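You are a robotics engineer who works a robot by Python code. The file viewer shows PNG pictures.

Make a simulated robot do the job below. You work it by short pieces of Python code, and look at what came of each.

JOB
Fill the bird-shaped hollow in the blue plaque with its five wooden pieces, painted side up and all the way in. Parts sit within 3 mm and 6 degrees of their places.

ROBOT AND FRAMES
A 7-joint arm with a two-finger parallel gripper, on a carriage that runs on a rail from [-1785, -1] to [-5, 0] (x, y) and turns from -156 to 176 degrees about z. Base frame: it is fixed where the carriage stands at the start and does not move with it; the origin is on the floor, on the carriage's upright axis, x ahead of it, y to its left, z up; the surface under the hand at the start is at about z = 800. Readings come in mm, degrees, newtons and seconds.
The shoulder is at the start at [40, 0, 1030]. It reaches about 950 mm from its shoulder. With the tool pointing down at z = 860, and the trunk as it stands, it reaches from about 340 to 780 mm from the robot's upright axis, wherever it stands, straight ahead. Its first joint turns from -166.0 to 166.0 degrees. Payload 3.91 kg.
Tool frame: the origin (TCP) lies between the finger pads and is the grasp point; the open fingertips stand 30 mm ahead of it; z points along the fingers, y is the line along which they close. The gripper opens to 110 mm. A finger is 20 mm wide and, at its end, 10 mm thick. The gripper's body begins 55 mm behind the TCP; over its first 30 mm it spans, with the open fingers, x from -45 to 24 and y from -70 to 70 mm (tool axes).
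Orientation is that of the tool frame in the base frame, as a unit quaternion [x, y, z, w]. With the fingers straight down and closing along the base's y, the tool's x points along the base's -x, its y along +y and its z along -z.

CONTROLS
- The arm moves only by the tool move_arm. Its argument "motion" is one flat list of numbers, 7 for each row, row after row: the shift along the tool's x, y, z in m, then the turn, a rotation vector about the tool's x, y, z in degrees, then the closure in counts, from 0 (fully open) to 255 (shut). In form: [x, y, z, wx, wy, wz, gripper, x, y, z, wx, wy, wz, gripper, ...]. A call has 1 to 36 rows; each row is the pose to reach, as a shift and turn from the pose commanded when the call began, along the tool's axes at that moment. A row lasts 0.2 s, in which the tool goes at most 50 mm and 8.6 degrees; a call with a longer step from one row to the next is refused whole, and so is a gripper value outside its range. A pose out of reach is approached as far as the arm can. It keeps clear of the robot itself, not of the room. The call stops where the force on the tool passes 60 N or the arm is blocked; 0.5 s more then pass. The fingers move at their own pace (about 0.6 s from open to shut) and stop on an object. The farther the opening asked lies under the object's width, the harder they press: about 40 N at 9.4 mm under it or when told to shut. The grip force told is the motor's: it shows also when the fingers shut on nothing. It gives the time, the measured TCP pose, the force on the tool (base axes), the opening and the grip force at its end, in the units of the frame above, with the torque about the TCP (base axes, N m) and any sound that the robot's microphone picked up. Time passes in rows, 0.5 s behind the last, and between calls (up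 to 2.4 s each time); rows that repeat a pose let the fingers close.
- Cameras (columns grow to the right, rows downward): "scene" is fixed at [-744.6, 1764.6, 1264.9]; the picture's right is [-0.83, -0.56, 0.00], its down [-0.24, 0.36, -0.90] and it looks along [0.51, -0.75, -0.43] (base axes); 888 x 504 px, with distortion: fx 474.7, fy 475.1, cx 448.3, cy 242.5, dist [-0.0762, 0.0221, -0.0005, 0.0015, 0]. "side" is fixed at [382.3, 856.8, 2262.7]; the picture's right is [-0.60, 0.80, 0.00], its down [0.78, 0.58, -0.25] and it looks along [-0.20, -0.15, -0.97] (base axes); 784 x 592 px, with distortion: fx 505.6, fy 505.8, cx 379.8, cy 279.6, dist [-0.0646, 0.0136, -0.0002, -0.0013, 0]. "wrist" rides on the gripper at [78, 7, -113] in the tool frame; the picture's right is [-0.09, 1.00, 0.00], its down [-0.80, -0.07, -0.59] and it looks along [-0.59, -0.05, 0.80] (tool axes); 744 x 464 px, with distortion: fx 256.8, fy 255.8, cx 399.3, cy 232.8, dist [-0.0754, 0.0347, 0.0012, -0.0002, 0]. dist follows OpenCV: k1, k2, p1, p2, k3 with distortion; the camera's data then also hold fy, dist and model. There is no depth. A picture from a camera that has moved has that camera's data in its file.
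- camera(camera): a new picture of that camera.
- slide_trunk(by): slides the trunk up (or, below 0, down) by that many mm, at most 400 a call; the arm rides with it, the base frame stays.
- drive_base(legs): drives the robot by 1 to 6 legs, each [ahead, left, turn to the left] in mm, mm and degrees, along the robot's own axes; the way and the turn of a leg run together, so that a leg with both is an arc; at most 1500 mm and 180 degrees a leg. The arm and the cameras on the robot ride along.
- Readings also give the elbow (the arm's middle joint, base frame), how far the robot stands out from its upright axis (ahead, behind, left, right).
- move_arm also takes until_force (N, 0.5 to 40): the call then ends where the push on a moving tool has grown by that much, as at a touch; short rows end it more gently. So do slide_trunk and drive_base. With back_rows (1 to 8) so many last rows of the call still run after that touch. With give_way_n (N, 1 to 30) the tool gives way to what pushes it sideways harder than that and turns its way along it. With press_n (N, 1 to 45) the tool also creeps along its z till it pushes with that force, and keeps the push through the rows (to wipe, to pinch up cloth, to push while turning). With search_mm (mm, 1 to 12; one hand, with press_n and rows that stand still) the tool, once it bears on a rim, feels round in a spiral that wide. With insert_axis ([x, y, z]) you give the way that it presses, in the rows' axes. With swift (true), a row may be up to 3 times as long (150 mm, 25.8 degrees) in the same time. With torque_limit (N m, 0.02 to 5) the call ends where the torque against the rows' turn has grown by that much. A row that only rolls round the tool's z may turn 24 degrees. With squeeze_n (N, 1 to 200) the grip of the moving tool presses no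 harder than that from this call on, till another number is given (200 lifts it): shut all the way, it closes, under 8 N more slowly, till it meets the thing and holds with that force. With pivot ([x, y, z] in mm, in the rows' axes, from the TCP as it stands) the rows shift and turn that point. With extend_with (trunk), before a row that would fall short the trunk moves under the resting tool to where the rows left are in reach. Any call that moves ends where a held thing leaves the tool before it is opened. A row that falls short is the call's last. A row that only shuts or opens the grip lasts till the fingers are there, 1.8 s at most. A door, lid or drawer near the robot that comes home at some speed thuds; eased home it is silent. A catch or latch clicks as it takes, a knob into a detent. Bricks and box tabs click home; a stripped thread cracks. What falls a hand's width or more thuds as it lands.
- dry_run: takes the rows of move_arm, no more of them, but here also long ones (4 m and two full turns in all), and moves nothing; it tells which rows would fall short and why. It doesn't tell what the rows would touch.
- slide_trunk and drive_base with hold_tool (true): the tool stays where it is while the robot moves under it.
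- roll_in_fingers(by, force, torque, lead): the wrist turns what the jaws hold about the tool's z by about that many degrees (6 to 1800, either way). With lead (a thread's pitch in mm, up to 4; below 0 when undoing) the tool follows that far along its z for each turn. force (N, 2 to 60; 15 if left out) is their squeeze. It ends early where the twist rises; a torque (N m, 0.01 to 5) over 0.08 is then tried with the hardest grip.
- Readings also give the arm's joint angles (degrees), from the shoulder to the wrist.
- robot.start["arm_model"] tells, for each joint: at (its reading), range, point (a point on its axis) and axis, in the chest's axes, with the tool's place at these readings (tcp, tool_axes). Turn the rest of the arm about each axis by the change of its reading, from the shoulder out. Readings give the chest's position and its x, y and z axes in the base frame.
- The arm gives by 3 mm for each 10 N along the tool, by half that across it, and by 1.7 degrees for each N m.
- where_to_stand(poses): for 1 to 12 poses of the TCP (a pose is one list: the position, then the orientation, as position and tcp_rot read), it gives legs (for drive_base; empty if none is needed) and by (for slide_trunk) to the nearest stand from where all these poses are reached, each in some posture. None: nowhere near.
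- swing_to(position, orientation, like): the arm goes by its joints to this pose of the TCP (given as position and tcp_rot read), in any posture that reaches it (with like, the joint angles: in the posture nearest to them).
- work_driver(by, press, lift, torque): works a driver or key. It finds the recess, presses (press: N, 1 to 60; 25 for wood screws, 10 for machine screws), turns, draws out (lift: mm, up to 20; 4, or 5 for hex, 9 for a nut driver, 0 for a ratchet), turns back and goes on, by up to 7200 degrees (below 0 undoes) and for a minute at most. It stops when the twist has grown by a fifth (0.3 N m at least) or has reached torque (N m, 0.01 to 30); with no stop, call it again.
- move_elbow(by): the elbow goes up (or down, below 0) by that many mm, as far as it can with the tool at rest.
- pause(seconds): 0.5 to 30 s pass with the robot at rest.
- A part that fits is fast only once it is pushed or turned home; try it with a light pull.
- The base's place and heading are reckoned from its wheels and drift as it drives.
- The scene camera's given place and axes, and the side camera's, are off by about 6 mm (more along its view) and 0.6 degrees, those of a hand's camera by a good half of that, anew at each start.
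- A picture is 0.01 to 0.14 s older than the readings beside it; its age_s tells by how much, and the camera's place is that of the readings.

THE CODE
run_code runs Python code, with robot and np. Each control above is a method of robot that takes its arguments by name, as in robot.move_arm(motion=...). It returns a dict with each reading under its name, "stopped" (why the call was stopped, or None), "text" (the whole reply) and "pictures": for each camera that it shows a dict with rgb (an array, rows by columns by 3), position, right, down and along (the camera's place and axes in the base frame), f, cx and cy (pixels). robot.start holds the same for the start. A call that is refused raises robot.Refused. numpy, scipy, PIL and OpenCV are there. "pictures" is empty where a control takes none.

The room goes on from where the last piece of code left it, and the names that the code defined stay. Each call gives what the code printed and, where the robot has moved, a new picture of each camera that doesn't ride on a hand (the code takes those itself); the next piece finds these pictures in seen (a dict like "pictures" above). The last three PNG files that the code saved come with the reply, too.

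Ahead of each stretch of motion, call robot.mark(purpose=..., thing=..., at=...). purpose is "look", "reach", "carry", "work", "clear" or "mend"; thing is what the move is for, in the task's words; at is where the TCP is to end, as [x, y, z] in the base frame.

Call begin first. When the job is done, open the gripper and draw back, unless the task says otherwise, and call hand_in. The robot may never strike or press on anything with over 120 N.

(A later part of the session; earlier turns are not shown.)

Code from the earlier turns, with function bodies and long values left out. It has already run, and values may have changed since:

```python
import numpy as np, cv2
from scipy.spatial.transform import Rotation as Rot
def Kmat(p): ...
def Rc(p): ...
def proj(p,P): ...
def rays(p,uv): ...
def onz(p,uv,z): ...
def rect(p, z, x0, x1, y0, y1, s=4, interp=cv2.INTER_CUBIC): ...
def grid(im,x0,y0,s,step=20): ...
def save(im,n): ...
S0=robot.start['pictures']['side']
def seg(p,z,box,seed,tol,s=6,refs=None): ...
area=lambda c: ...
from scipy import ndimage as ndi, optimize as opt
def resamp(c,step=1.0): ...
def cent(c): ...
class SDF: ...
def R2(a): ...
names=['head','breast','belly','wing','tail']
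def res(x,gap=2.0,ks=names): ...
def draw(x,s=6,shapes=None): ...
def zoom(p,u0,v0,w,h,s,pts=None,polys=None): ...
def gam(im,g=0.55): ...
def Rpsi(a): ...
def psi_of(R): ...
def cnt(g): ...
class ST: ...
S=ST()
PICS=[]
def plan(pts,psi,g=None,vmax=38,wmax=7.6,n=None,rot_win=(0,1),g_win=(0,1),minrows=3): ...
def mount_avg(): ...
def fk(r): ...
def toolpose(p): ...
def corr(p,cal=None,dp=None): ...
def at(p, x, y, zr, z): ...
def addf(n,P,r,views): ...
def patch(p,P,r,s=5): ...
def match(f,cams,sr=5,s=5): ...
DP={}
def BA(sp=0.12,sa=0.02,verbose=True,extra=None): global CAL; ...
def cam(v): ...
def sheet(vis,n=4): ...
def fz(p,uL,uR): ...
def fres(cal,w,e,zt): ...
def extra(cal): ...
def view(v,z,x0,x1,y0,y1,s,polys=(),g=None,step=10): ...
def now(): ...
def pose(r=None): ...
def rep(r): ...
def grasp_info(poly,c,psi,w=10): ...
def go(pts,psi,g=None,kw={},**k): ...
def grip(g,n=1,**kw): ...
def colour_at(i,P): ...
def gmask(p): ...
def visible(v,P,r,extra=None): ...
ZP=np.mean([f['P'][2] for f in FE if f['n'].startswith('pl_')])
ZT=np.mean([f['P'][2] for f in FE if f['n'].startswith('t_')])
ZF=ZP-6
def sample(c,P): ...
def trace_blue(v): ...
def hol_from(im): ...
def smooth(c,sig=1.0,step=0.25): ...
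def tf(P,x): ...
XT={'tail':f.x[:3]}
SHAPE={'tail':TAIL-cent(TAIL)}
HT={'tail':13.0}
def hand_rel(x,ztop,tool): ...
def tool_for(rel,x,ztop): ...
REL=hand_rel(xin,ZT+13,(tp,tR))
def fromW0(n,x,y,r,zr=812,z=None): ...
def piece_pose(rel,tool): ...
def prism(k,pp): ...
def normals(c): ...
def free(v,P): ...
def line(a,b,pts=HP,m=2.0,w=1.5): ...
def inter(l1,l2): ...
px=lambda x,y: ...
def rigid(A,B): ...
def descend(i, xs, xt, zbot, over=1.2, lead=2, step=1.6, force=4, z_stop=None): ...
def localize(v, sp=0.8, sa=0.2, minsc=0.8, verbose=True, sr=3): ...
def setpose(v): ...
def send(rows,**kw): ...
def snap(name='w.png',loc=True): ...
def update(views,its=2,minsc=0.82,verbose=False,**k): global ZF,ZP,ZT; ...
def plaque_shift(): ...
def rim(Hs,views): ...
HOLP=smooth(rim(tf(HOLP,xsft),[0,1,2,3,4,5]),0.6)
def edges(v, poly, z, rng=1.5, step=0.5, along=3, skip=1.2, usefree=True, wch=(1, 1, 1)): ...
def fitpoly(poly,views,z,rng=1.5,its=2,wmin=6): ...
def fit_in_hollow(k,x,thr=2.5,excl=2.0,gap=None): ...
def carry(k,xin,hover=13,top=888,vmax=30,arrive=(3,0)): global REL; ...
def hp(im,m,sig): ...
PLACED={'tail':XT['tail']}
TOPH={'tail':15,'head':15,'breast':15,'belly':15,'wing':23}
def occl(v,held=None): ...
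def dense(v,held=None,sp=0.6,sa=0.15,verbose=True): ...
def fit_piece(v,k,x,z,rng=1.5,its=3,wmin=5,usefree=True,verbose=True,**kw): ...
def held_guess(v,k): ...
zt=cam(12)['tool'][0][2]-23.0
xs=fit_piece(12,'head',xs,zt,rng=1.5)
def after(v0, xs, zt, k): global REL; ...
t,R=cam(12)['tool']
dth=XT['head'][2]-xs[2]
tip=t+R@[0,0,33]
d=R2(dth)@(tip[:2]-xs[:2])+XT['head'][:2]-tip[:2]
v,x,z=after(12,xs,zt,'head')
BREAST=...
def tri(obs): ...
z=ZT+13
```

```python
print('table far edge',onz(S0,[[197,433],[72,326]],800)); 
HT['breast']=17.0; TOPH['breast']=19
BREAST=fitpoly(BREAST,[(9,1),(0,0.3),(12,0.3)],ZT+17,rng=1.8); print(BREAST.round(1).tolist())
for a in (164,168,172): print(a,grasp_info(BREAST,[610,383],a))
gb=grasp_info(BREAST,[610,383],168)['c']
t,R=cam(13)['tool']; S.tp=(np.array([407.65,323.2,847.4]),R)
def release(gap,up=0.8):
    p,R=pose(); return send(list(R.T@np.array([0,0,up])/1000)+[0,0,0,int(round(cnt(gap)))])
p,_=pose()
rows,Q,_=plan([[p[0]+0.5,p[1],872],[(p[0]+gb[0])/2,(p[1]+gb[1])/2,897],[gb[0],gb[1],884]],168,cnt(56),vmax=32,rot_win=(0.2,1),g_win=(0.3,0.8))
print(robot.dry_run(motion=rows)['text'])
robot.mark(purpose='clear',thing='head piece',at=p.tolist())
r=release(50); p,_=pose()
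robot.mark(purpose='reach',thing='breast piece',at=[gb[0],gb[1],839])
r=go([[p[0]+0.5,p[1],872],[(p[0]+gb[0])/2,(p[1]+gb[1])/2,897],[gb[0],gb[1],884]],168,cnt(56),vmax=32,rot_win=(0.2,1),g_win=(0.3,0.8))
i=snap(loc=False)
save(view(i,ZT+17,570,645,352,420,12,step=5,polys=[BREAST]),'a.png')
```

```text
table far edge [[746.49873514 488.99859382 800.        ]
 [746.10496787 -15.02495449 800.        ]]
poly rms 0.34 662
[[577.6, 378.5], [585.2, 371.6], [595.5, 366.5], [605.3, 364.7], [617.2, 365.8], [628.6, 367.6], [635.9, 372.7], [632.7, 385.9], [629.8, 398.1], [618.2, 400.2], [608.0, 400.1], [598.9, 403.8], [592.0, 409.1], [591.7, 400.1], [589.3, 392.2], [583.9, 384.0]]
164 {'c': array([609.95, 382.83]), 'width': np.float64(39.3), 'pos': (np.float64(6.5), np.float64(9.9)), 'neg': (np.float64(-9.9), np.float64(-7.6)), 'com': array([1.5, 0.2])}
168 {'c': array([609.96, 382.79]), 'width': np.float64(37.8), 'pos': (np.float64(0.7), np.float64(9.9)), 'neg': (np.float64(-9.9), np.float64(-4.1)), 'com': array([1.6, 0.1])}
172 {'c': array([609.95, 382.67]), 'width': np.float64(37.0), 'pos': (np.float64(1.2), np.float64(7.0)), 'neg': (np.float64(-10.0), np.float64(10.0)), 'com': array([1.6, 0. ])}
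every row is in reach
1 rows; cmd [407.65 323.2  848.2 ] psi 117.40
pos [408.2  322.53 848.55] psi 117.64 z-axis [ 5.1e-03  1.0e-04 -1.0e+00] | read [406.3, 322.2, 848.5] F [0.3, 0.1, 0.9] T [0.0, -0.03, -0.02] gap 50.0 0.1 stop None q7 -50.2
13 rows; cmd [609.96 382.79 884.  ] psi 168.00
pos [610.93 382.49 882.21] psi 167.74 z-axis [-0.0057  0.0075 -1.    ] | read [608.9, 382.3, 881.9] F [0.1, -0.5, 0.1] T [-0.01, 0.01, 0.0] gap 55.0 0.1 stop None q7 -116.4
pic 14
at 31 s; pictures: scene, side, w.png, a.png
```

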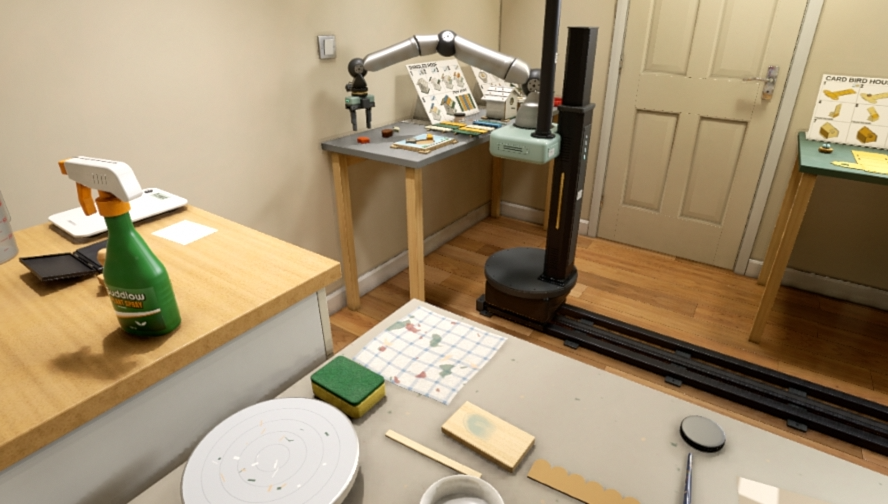

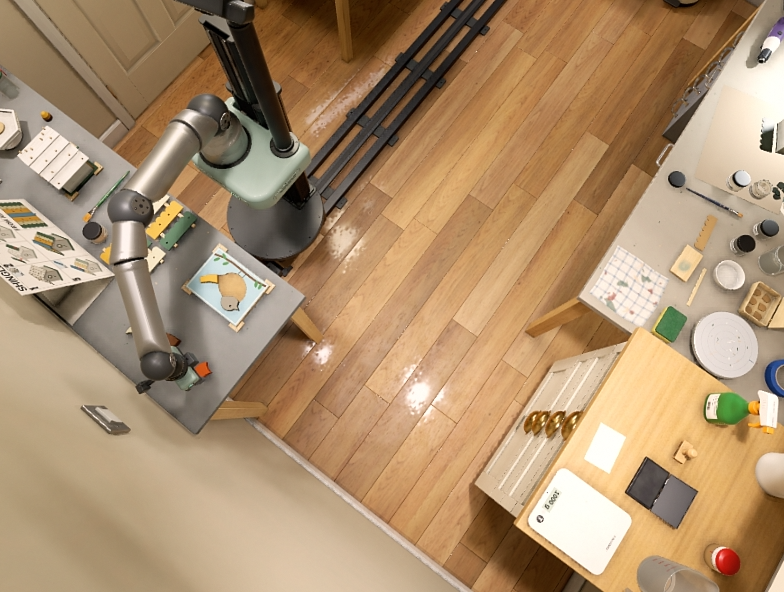

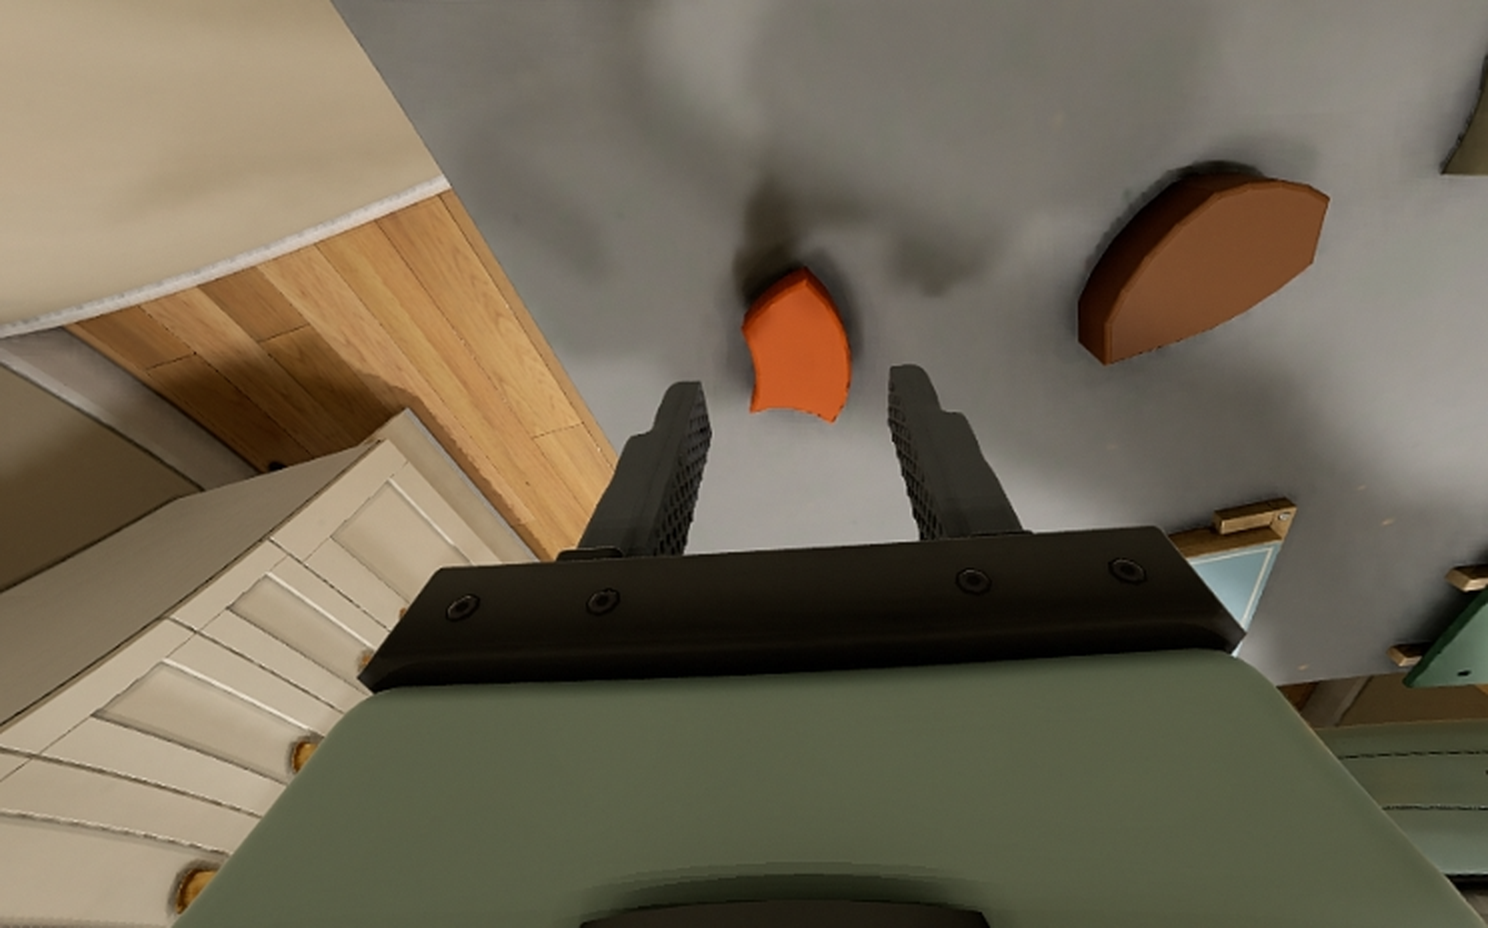

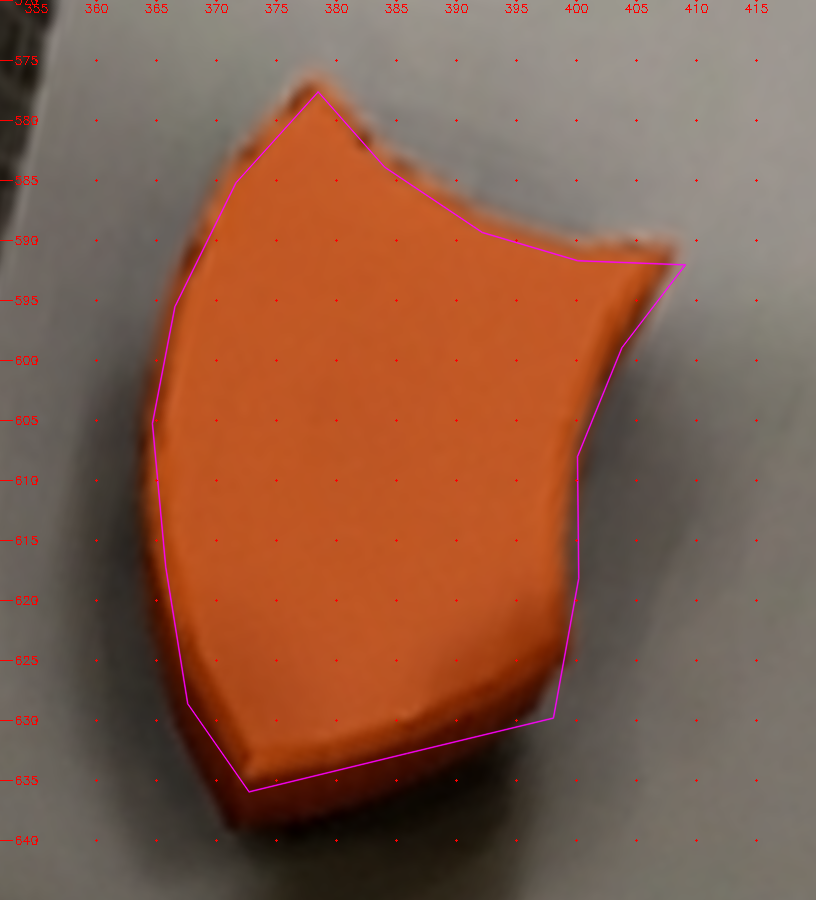

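```python
obs=localize(14,minsc=0.75); print((cam(14)['tool'][0]-PICS[14]['cmd'][0]).round(2))
save(np.hstack([view(14,ZT+17,570,645,355,415,12,step=5),view(9,ZT+17,570,645,355,415,12,step=5)]),'a.png')
save(np.hstack([view(14,ZT+21,570,640,203,283,9,step=5,g=0.7),view(9,ZT+21,570,640,203,283,9,step=5,g=0.7)]),'b.png')
```

```text
loc 14 DP [-2.05 -1.32 -2.19 -0.12  0.14  0.09] n 6 rms 0.53 tool [608.88 381.17 880.02] tip [608.63 381.33 850.02] psi 167.83 [-0.0081  0.0053 -1.    ] ['pl_c_far_l', 't_4', 't_7', 't_8', 't_9', 't_10']
[-1.08 -1.62 -3.98]
at 31 s; pictures: a.png, b.png
```

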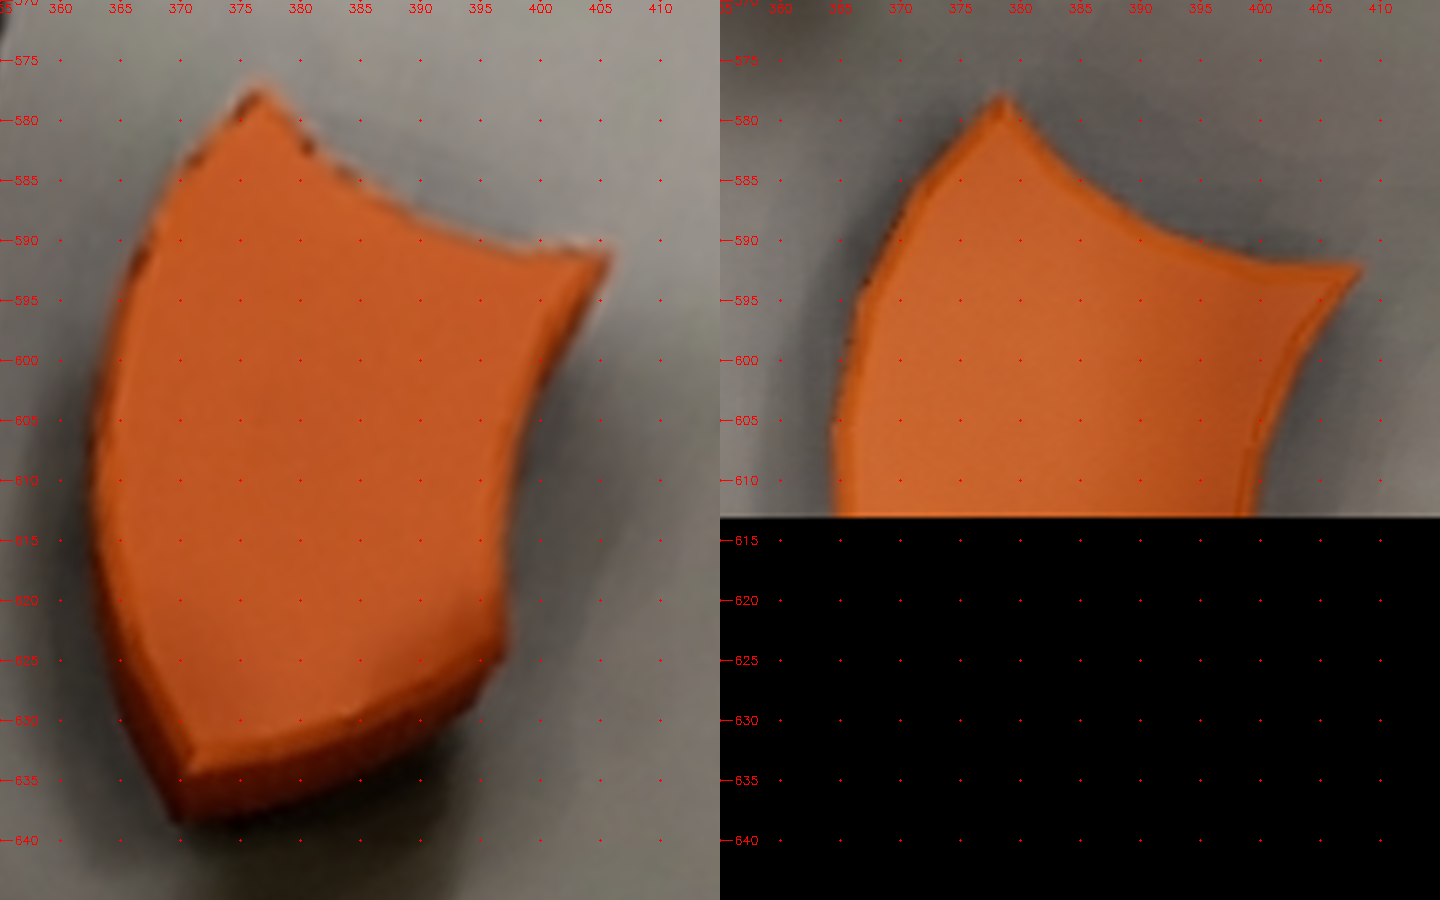

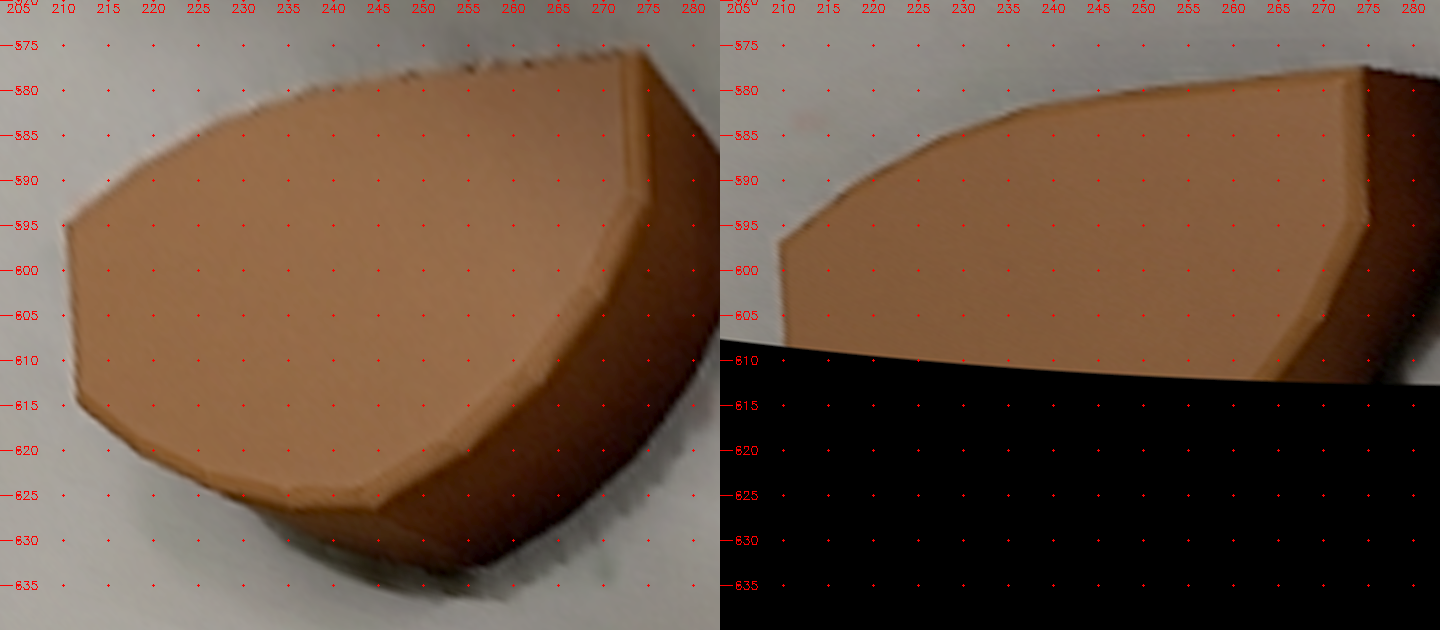

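```python
c=cam(14)
Pk=np.array([(577.4,378.8,817),(591.8,409,817),(577.4,274.7,821),(594.5,275.1,821),(596.8,209.5,821)])
uvk=proj(c,np.array([(576.8,376.7,817),(590.7,406.3,817),(575.3,274.5,821),(592.5,275.2,821),(594.8,210.3,821)]))
Pf=np.array([o[0]['P'] for o in obs]); uvf=np.array([o[1] for o in obs])
def loc2(v,P,uv,sig,sp=1.0,sa=0.2):
    t0,R0=toolpose(PICS[v]); pc,Rcm=PICS[v]['cmd']; d0=np.r_[pc-t0,Rot.from_matrix(Rcm@R0.T).as_rotvec(degrees=True)]
    r=opt.least_squares(lambda d: np.r_[((proj(corr(PICS[v],None,d),P)-uv)/sig[:,None]).ravel(),(d-d0)[:3]/sp,(d-d0)[3:]/sa],d0,loss='soft_l1',f_scale=1.5); DP[v]=r.x
    print('seen-cmd',(r.x-d0).round(2),'res',(proj(cam(v),P)-uv).round(1).tolist(),'tool',cam(v)['tool'][0].round(2))
loc2(14,np.vstack([Pk,Pf]),np.vstack([uvk,uvf]),np.r_[np.full(5,0.4),np.full(len(Pf),0.4)])
def re14(pts,z): return onz(cam(14),proj(c,np.c_[pts,np.full(len(pts),z)]),z)[:,:2]
B0=re14(np.array([(576.8,376.7),(584,369.5),(594,365),(605,362.7),(616,362.5),(626,365),(634.7,370.6),(633.3,378),(630.3,387),(624.7,397.3),(615,397.3),(607,398.6),(599,401.8),(590.7,406.3),(590.7,398),(587.5,389),(583,382)]),817)
BREAST=fitpoly(B0,[(14,1),(9,0.5)],ZT+17,rng=1.0); print(BREAST.round(1).tolist())
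Wg=re14(np.array([(575.3,274.5),(577.5,252),(579.8,237),(583.5,226.5),(588.5,217.8),(594.8,210.3),(614.3,211.4),(620.5,218),(624.5,226),(626.7,235),(626.6,245),(620.5,255),(612.7,263.3),(603.5,270),(592.5,275.2)]),821)
WING=fitpoly(Wg,[(14,1),(9,0.7)],ZT+21,rng=1.0,wmin=3); print(WING.round(1).tolist())
save(np.hstack([view(14,ZT+17,570,645,355,415,10,step=5,polys=[BREAST]),view(14,ZT+21,565,640,203,283,10,step=5,g=0.7,polys=[WING])]),'a.png')
SHAPE['breast']=BREAST-cent(BREAST); SHAPE['wing']=WING-cent(WING); HT['wing']=21.
XT['breast']=fit_in_hollow('breast',[363,323,-149],gap=1.2)
XT['wing']=np.array([374,278,126.]); 
save(view(1,ZP,315,440,190,370,8,polys=[HOLP]+[tf(SHAPE[k],PLACED.get(k,XT[k])) for k in('tail','head','breast','wing')]),'b.png')
for a in (166,168,170,172): print(a,grasp_info(BREAST,[609,383],a))
```

```text
seen-cmd [ 1.95 -0.42 -0.39  0.61  0.33 -0.26] res [[-0.0, 0.4], [-0.0, 0.2], [-0.0, -1.1], [0.3, -0.9], [0.3, -0.8], [-0.2, -0.2], [0.3, 0.2], [-1.6, 3.9], [-0.6, 0.6], [0.4, 0.1], [0.1, 0.1]] tool [611.91 382.37 883.61]
poly rms 0.14 390
[[577.9, 378.4], [585.3, 371.6], [595.6, 366.4], [606.2, 364.5], [617.0, 364.8], [627.1, 367.4], [636.5, 372.3], [635.3, 380.3], [632.8, 387.9], [626.7, 399.8], [617.2, 399.1], [606.2, 400.6], [599.9, 405.1], [591.9, 409.1], [592.0, 400.0], [589.4, 391.7], [584.0, 384.2]]
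poly rms 0.26 530
[[576.7, 274.0], [578.9, 252.2], [581.3, 236.8], [585.3, 226.1], [590.2, 217.4], [596.6, 209.4], [616.7, 210.7], [622.4, 217.6], [627.8, 228.3], [628.0, 234.8], [628.2, 243.9], [621.7, 254.4], [613.8, 262.9], [604.5, 270.1], [592.7, 275.2]]
breast [ 362.44  321.91 -148.24    1.  ] rms 0.22 n 126
166 {'c': array([609.02, 383.08]), 'width': np.float64(38.9), 'pos': (np.float64(5.4), np.float64(9.9)), 'neg': (np.float64(-9.8), np.float64(-9.1)), 'com': array([ 0.4, -0. ])}
168 {'c': array([609.  , 382.99]), 'width': np.float64(38.0), 'pos': (np.float64(2.4), np.float64(9.8)), 'neg': (np.float64(-9.9), np.float64(-9.1)), 'com': array([ 0.4, -0. ])}
170 {'c': array([609.01, 383.08]), 'width': np.float64(37.5), 'pos': (np.float64(-1.5), np.float64(9.9)), 'neg': (np.float64(9.6), np.float64(10.0)), 'com': array([ 0.4, -0. ])}
172 {'c': array([609.05, 383.38]), 'width': np.float64(38.2), 'pos': (np.float64(-1.3), np.float64(7.3)), 'neg': (np.float64(9.5), np.float64(9.9)), 'com': array([ 0.4, -0. ])}
at 31 s; pictures: a.png, b.png
```

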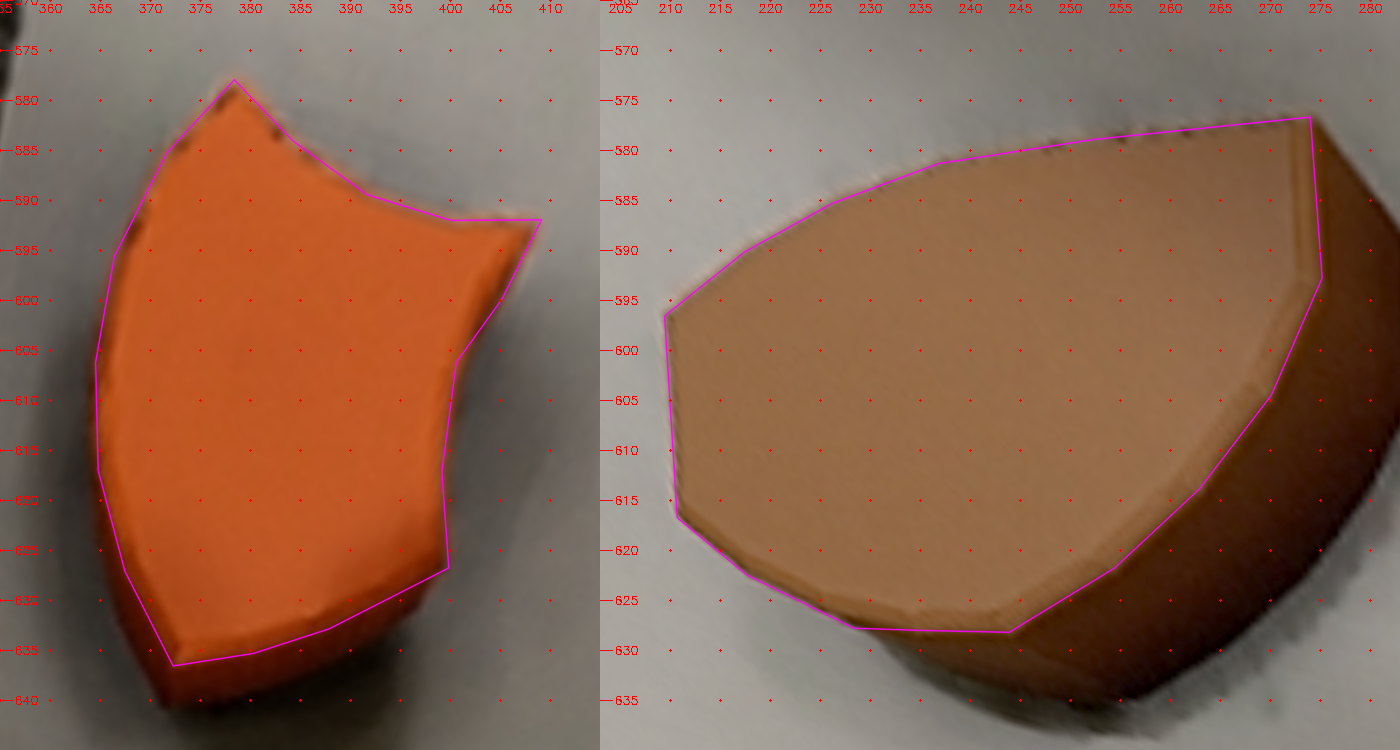

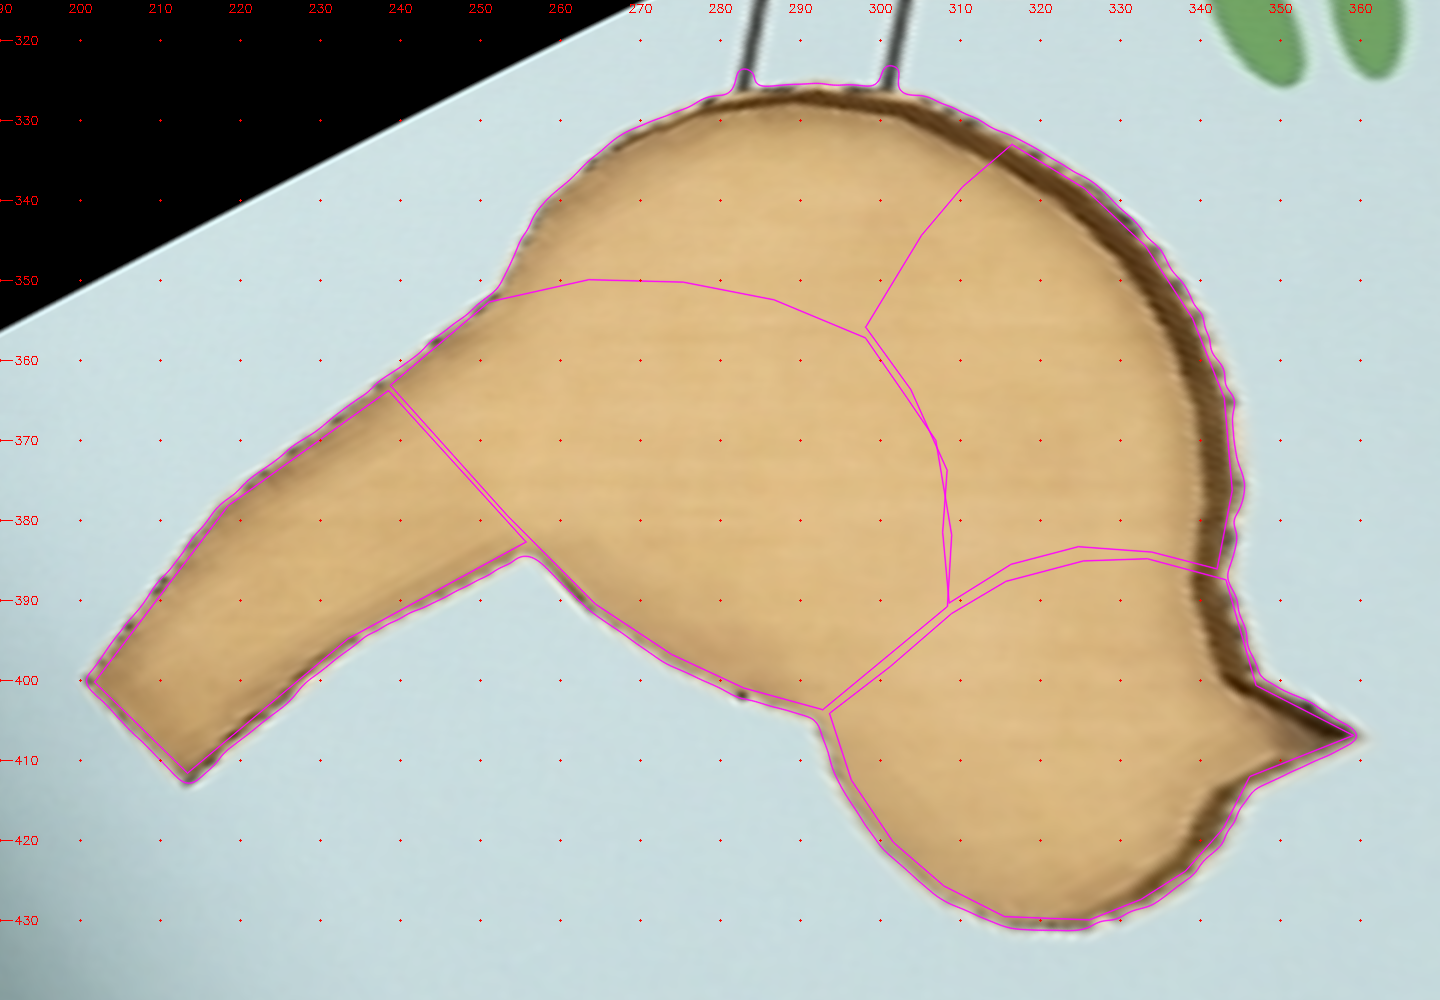

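```python
t,R=cam(14)['tool']; Rr=toolpose(PICS[14])[1]
Rm=Rot.from_matrix([R,Rr]).mean().as_matrix(); S.tp=(np.array([t[0],t[1],883.0]),Rm)
g=grasp_info(BREAST,[609,383],169.3)['c']
r=go([[g[0],g[1],860],[g[0],g[1],839.3]],169.3,cnt(50),vmax=13,rot_win=(0,0.7))
i=snap(None,loc=False)
xb=fit_piece(i,'breast',np.r_[cent(BREAST),0],ZT+17,rng=2.5); print(cent(BREAST))
save(view(i,ZT+17,570,645,352,420,11,step=5,polys=[BREAST]),'a.png')
col=colour_at(i,[609,383,ZT+19]); print(col)
if col[0]>2*col[2] and np.abs(xb-np.r_[cent(BREAST),0]).max()<2.5:
    r=grip(255,squeeze_n=25)
    j=snap(loc=False)
    xb2=fit_piece(j,'breast',xb,ZT+17,rng=2.5)
    save(view(j,ZT+17,570,645,352,420,11,step=5,polys=[tf(SHAPE['breast'],xb2)]),'b.png')
```

```text
5 rows; cmd [608.99 382.94 839.3 ] psi 169.30
pos [608.16 383.23 838.96] psi 169.81 z-axis [-0.0045  0.001  -1.    ] | read [606.6, 381.6, 839.3] F [0.1, -1.0, -0.9] T [-0.02, -0.01, 0.03] gap 50.2 0.1 stop None q7 -117.1
pic 15
fit breast [ 6.0859e+02  3.8377e+02 -6.8000e-01 -1.0000e-01] n 300 of 333 rms 0.31
[608.61736925 383.10263906]
[184.2   81.64  35.72]
1 rows; cmd [608.99 382.94 839.3 ] psi 169.30
pos [608.22 383.18 839.13] psi 169.81 z-axis [-0.004   0.0013 -1.    ] | read [606.6, 381.5, 839.5] F [-0.4, 0.7, 0.7] T [0.01, 0.01, 0.03] gap 35.7 23.3 stop None q7 -117.1
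pic 16
fit breast [ 6.0842e+02  3.8324e+02 -1.3700e+00 -1.3000e-01] n 173 of 333 rms 0.23
at 33 s; pictures: scene, side, a.png, w.png, b.png
```

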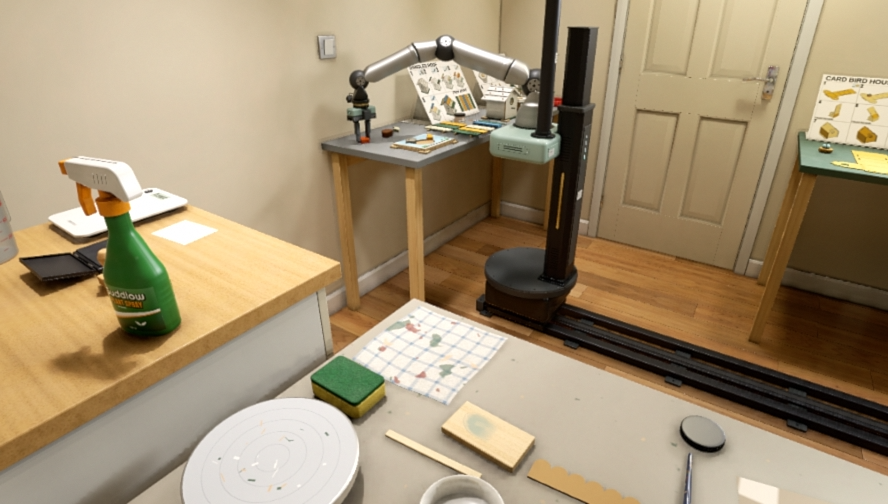

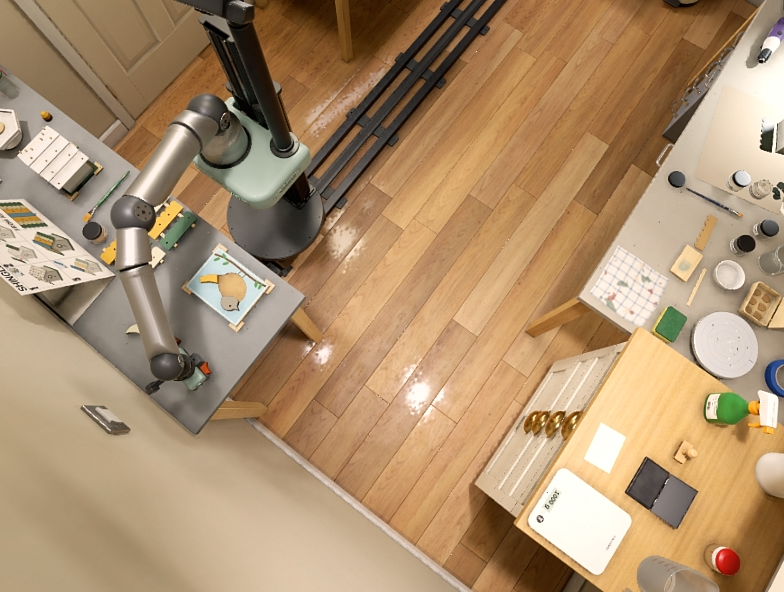

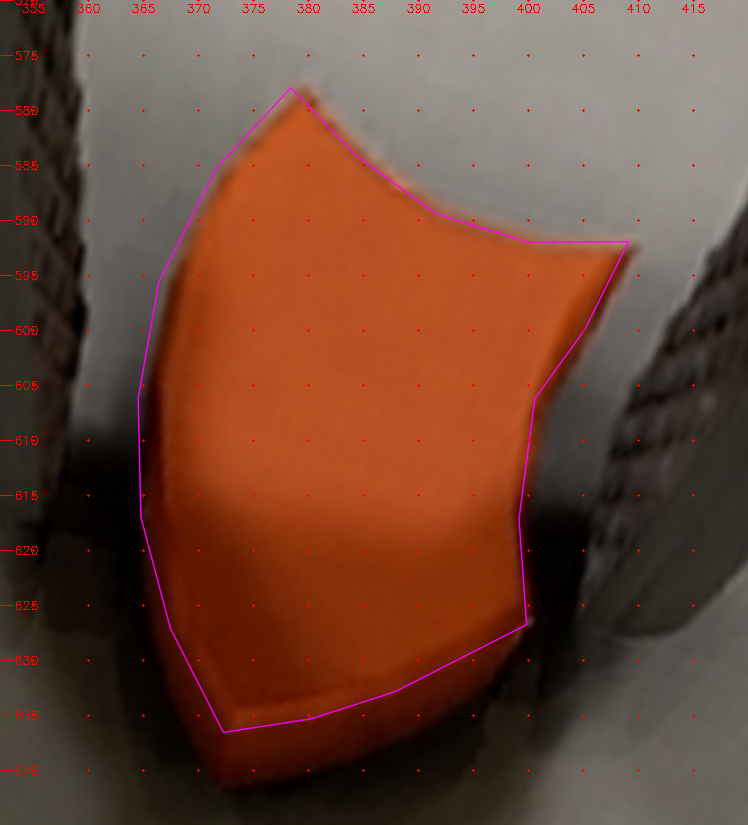

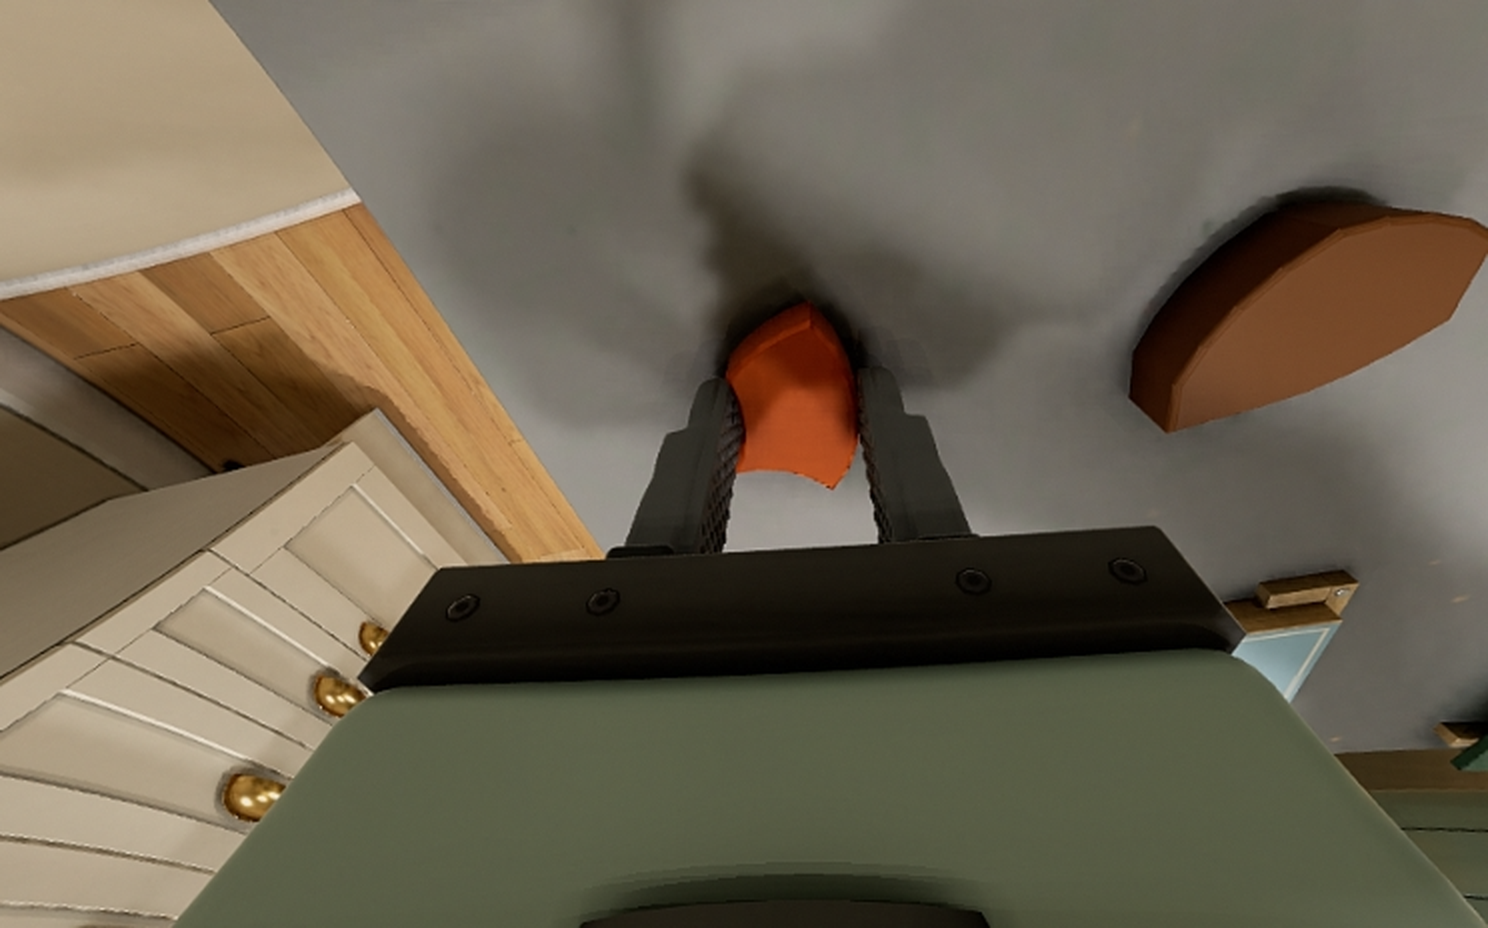

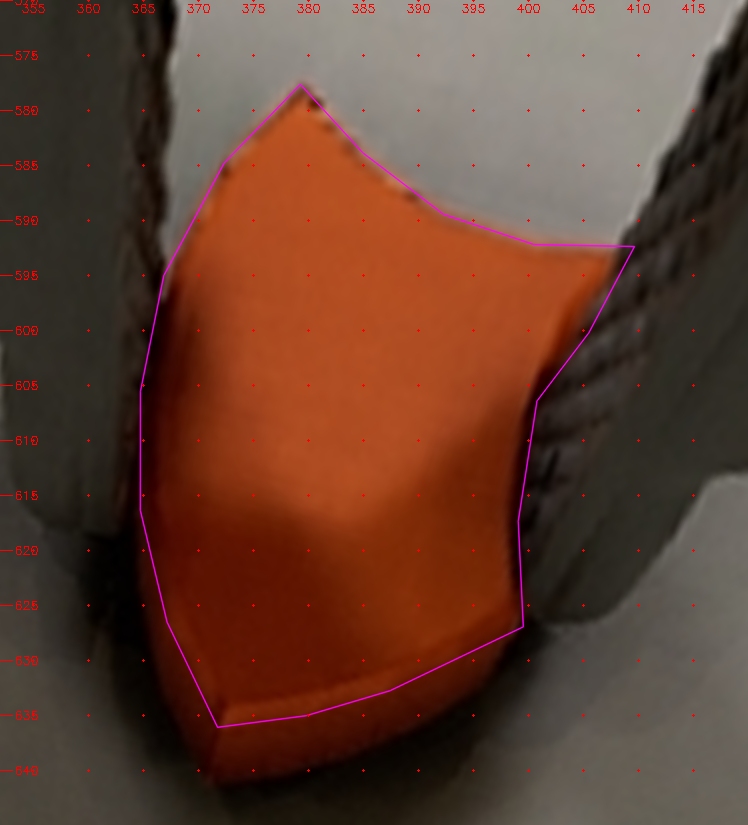

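```python
BELLY=np.array([(604,164.5),(607.5,153.5),(612.5,145),(619,138.5),(628,132.8),(639,129.3),(651,128.3),(662.5,132),(653,136.3),(645.5,144),(639.5,154.5),(634.5,168.3),(624,165),(614,164)])
BELLY=fitpoly(BELLY,[(0,1)],ZT+13.5,rng=1.8)
SHAPE['belly']=BELLY-cent(BELLY); HT['belly']=13.
# remove the painted legs from the rim trace
keep=~((HOLP[:,0]<328)&((np.abs(HOLP[:,1]-283)<3)|(np.abs(HOLP[:,1]-301.3)<3)))
HOLP=resamp(HOLP[keep],0.25); SH=SDF(HOLP,8)
XT['belly']=np.array([340,286,-45.])
def layout(free_k,fixed,g_rim=1.15,g_pp=1.0,x0=None,shrink={}):
    sd={k:SDF(SHAPE[k],8,15) for k in names}; L={k:resamp(SHAPE[k],0.7) for k in names}
    def poses(x): d=dict(fixed); d.update({k:x[3*i:3*i+3] for i,k in enumerate(free_k)}); return d
    def rs(x):
        X=poses(x); o=[]
        for k in free_k:
            P=tf(L[k],X[k]); o.append(np.maximum(0,SH(P)+g_rim+0.5-shrink.get(k,0)))
            for l in X:
                if l!=k: o.append((0.7 if l in free_k else 1)*np.maximum(0,g_pp+0.5-shrink.get(k,0)-shrink.get(l,0)-sd[l]((P-X[l][:2])@R2(X[l][2]))))
        return np.concatenate(o)
    r=opt.least_squares(rs,np.concatenate([XT[k] for k in free_k])); X=poses(r.x)
    for k in free_k:
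        P=tf(L[k],X[k]); s=-SH(P); msg=f'{k} {X[k].round(2)} rim {np.median(s[s<2.5]):.2f}/{s.min():.2f}'
        for l in X:
            if l!=k:
                s=sd[l]((P-X[l][:2])@R2(X[l][2]))
                if (s<2.5).sum()>12: msg+=f' | {l} {np.median(s[s<2.5]):.2f}/{s.min():.2f}'
        print(msg)
    return X
PLACED['tail']=fit_piece(13,'tail',XT['tail'],ZF+13,rng=1.5); print(XT['tail'])
X=layout(['breast','belly','wing'],PLACED)
save(view(1,ZP,315,440,190,370,8,polys=[HOLP]+[tf(SHAPE[k],X[k]) for k in X]),'b.png')
XT.update({k:X[k] for k in('breast','belly','wing')})
r=carry('breast',xb2,hover=19,top=905,vmax=34)
i=snap(loc=False)
xg,zt=held_guess(i,'breast'); im=dense(i,('breast',xg,zt-17),sp=1.0); xg,zt=held_guess(i,'breast'); print(xg,zt)
xs=fit_piece(i,'breast',xg,zt,rng=1.5); xh=fit_piece(i,'head',PLACED['head'],ZF+13,rng=1.5)
save(np.hstack([view(i,zt,325,400,285,355,10,g=0.8,step=5,polys=[tf(SHAPE['breast'],xs)]),view(i,ZF+13,365,440,288,362,10,step=5,polys=[tf(SHAPE['head'],PLACED['head'])])]),'a.png')
```

```text
poly rms 0.2 242
fit tail [ 3.8686e+02  2.2730e+02  7.5500e+01 -8.0000e-02] n 200 of 292 rms 0.18
[387.13315749 227.6284868   75.44704436]
breast [ 362.75  322.34 -147.62] rim 1.04/0.32 | head 1.04/0.57 | belly 1.03/0.59 | wing 0.96/-0.27
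belly [339.84 285.87 -44.39] rim 1.18/0.33 | breast 1.00/0.49 | wing 1.00/0.67
wing [374.14 277.93 125.12] rim 0.98/0.53 | tail 0.82/0.61 | head 1.03/0.82 | breast 0.91/-0.28 | belly 1.03/0.72
place tool [362.11 322.27 851.18] 23.052526508791928
30 rows; cmd [362.11 322.27 870.18] psi 23.05
pos [361.75 320.   871.03] psi 23.51 z-axis [-0.0031 -0.0015 -1.    ] | read [360.7, 321.1, 870.3] F [0.2, 0.1, 0.0] T [0.02, 0.0, 0.0] gap 35.7 23.2 stop None q7 31.1
pic 17
dense 17 n 15126 tool [362.   320.94 870.14] tip [361.85 320.95 840.14] psi 23.52 [-5.1e-03  2.0e-04 -1.0e+00] seen-cmd [-0.11 -1.33 -0.04  0.01  0.29  0.47] sd [0.03 0.05 0.07 0.04 0.03 0.01] res 0.023
[ 362.52747418  321.01894824 -147.15006311] 847.8031901506045
fit breast [ 3.6255e+02  3.2108e+02 -1.4728e+02 -2.8000e-01] n 182 of 333 rms 0.28
fit head [407.96 322.65 -79.42   0.55] n 126 of 342 rms 0.32
at 39 s; pictures: scene, side, b.png, w.png, a.png
```

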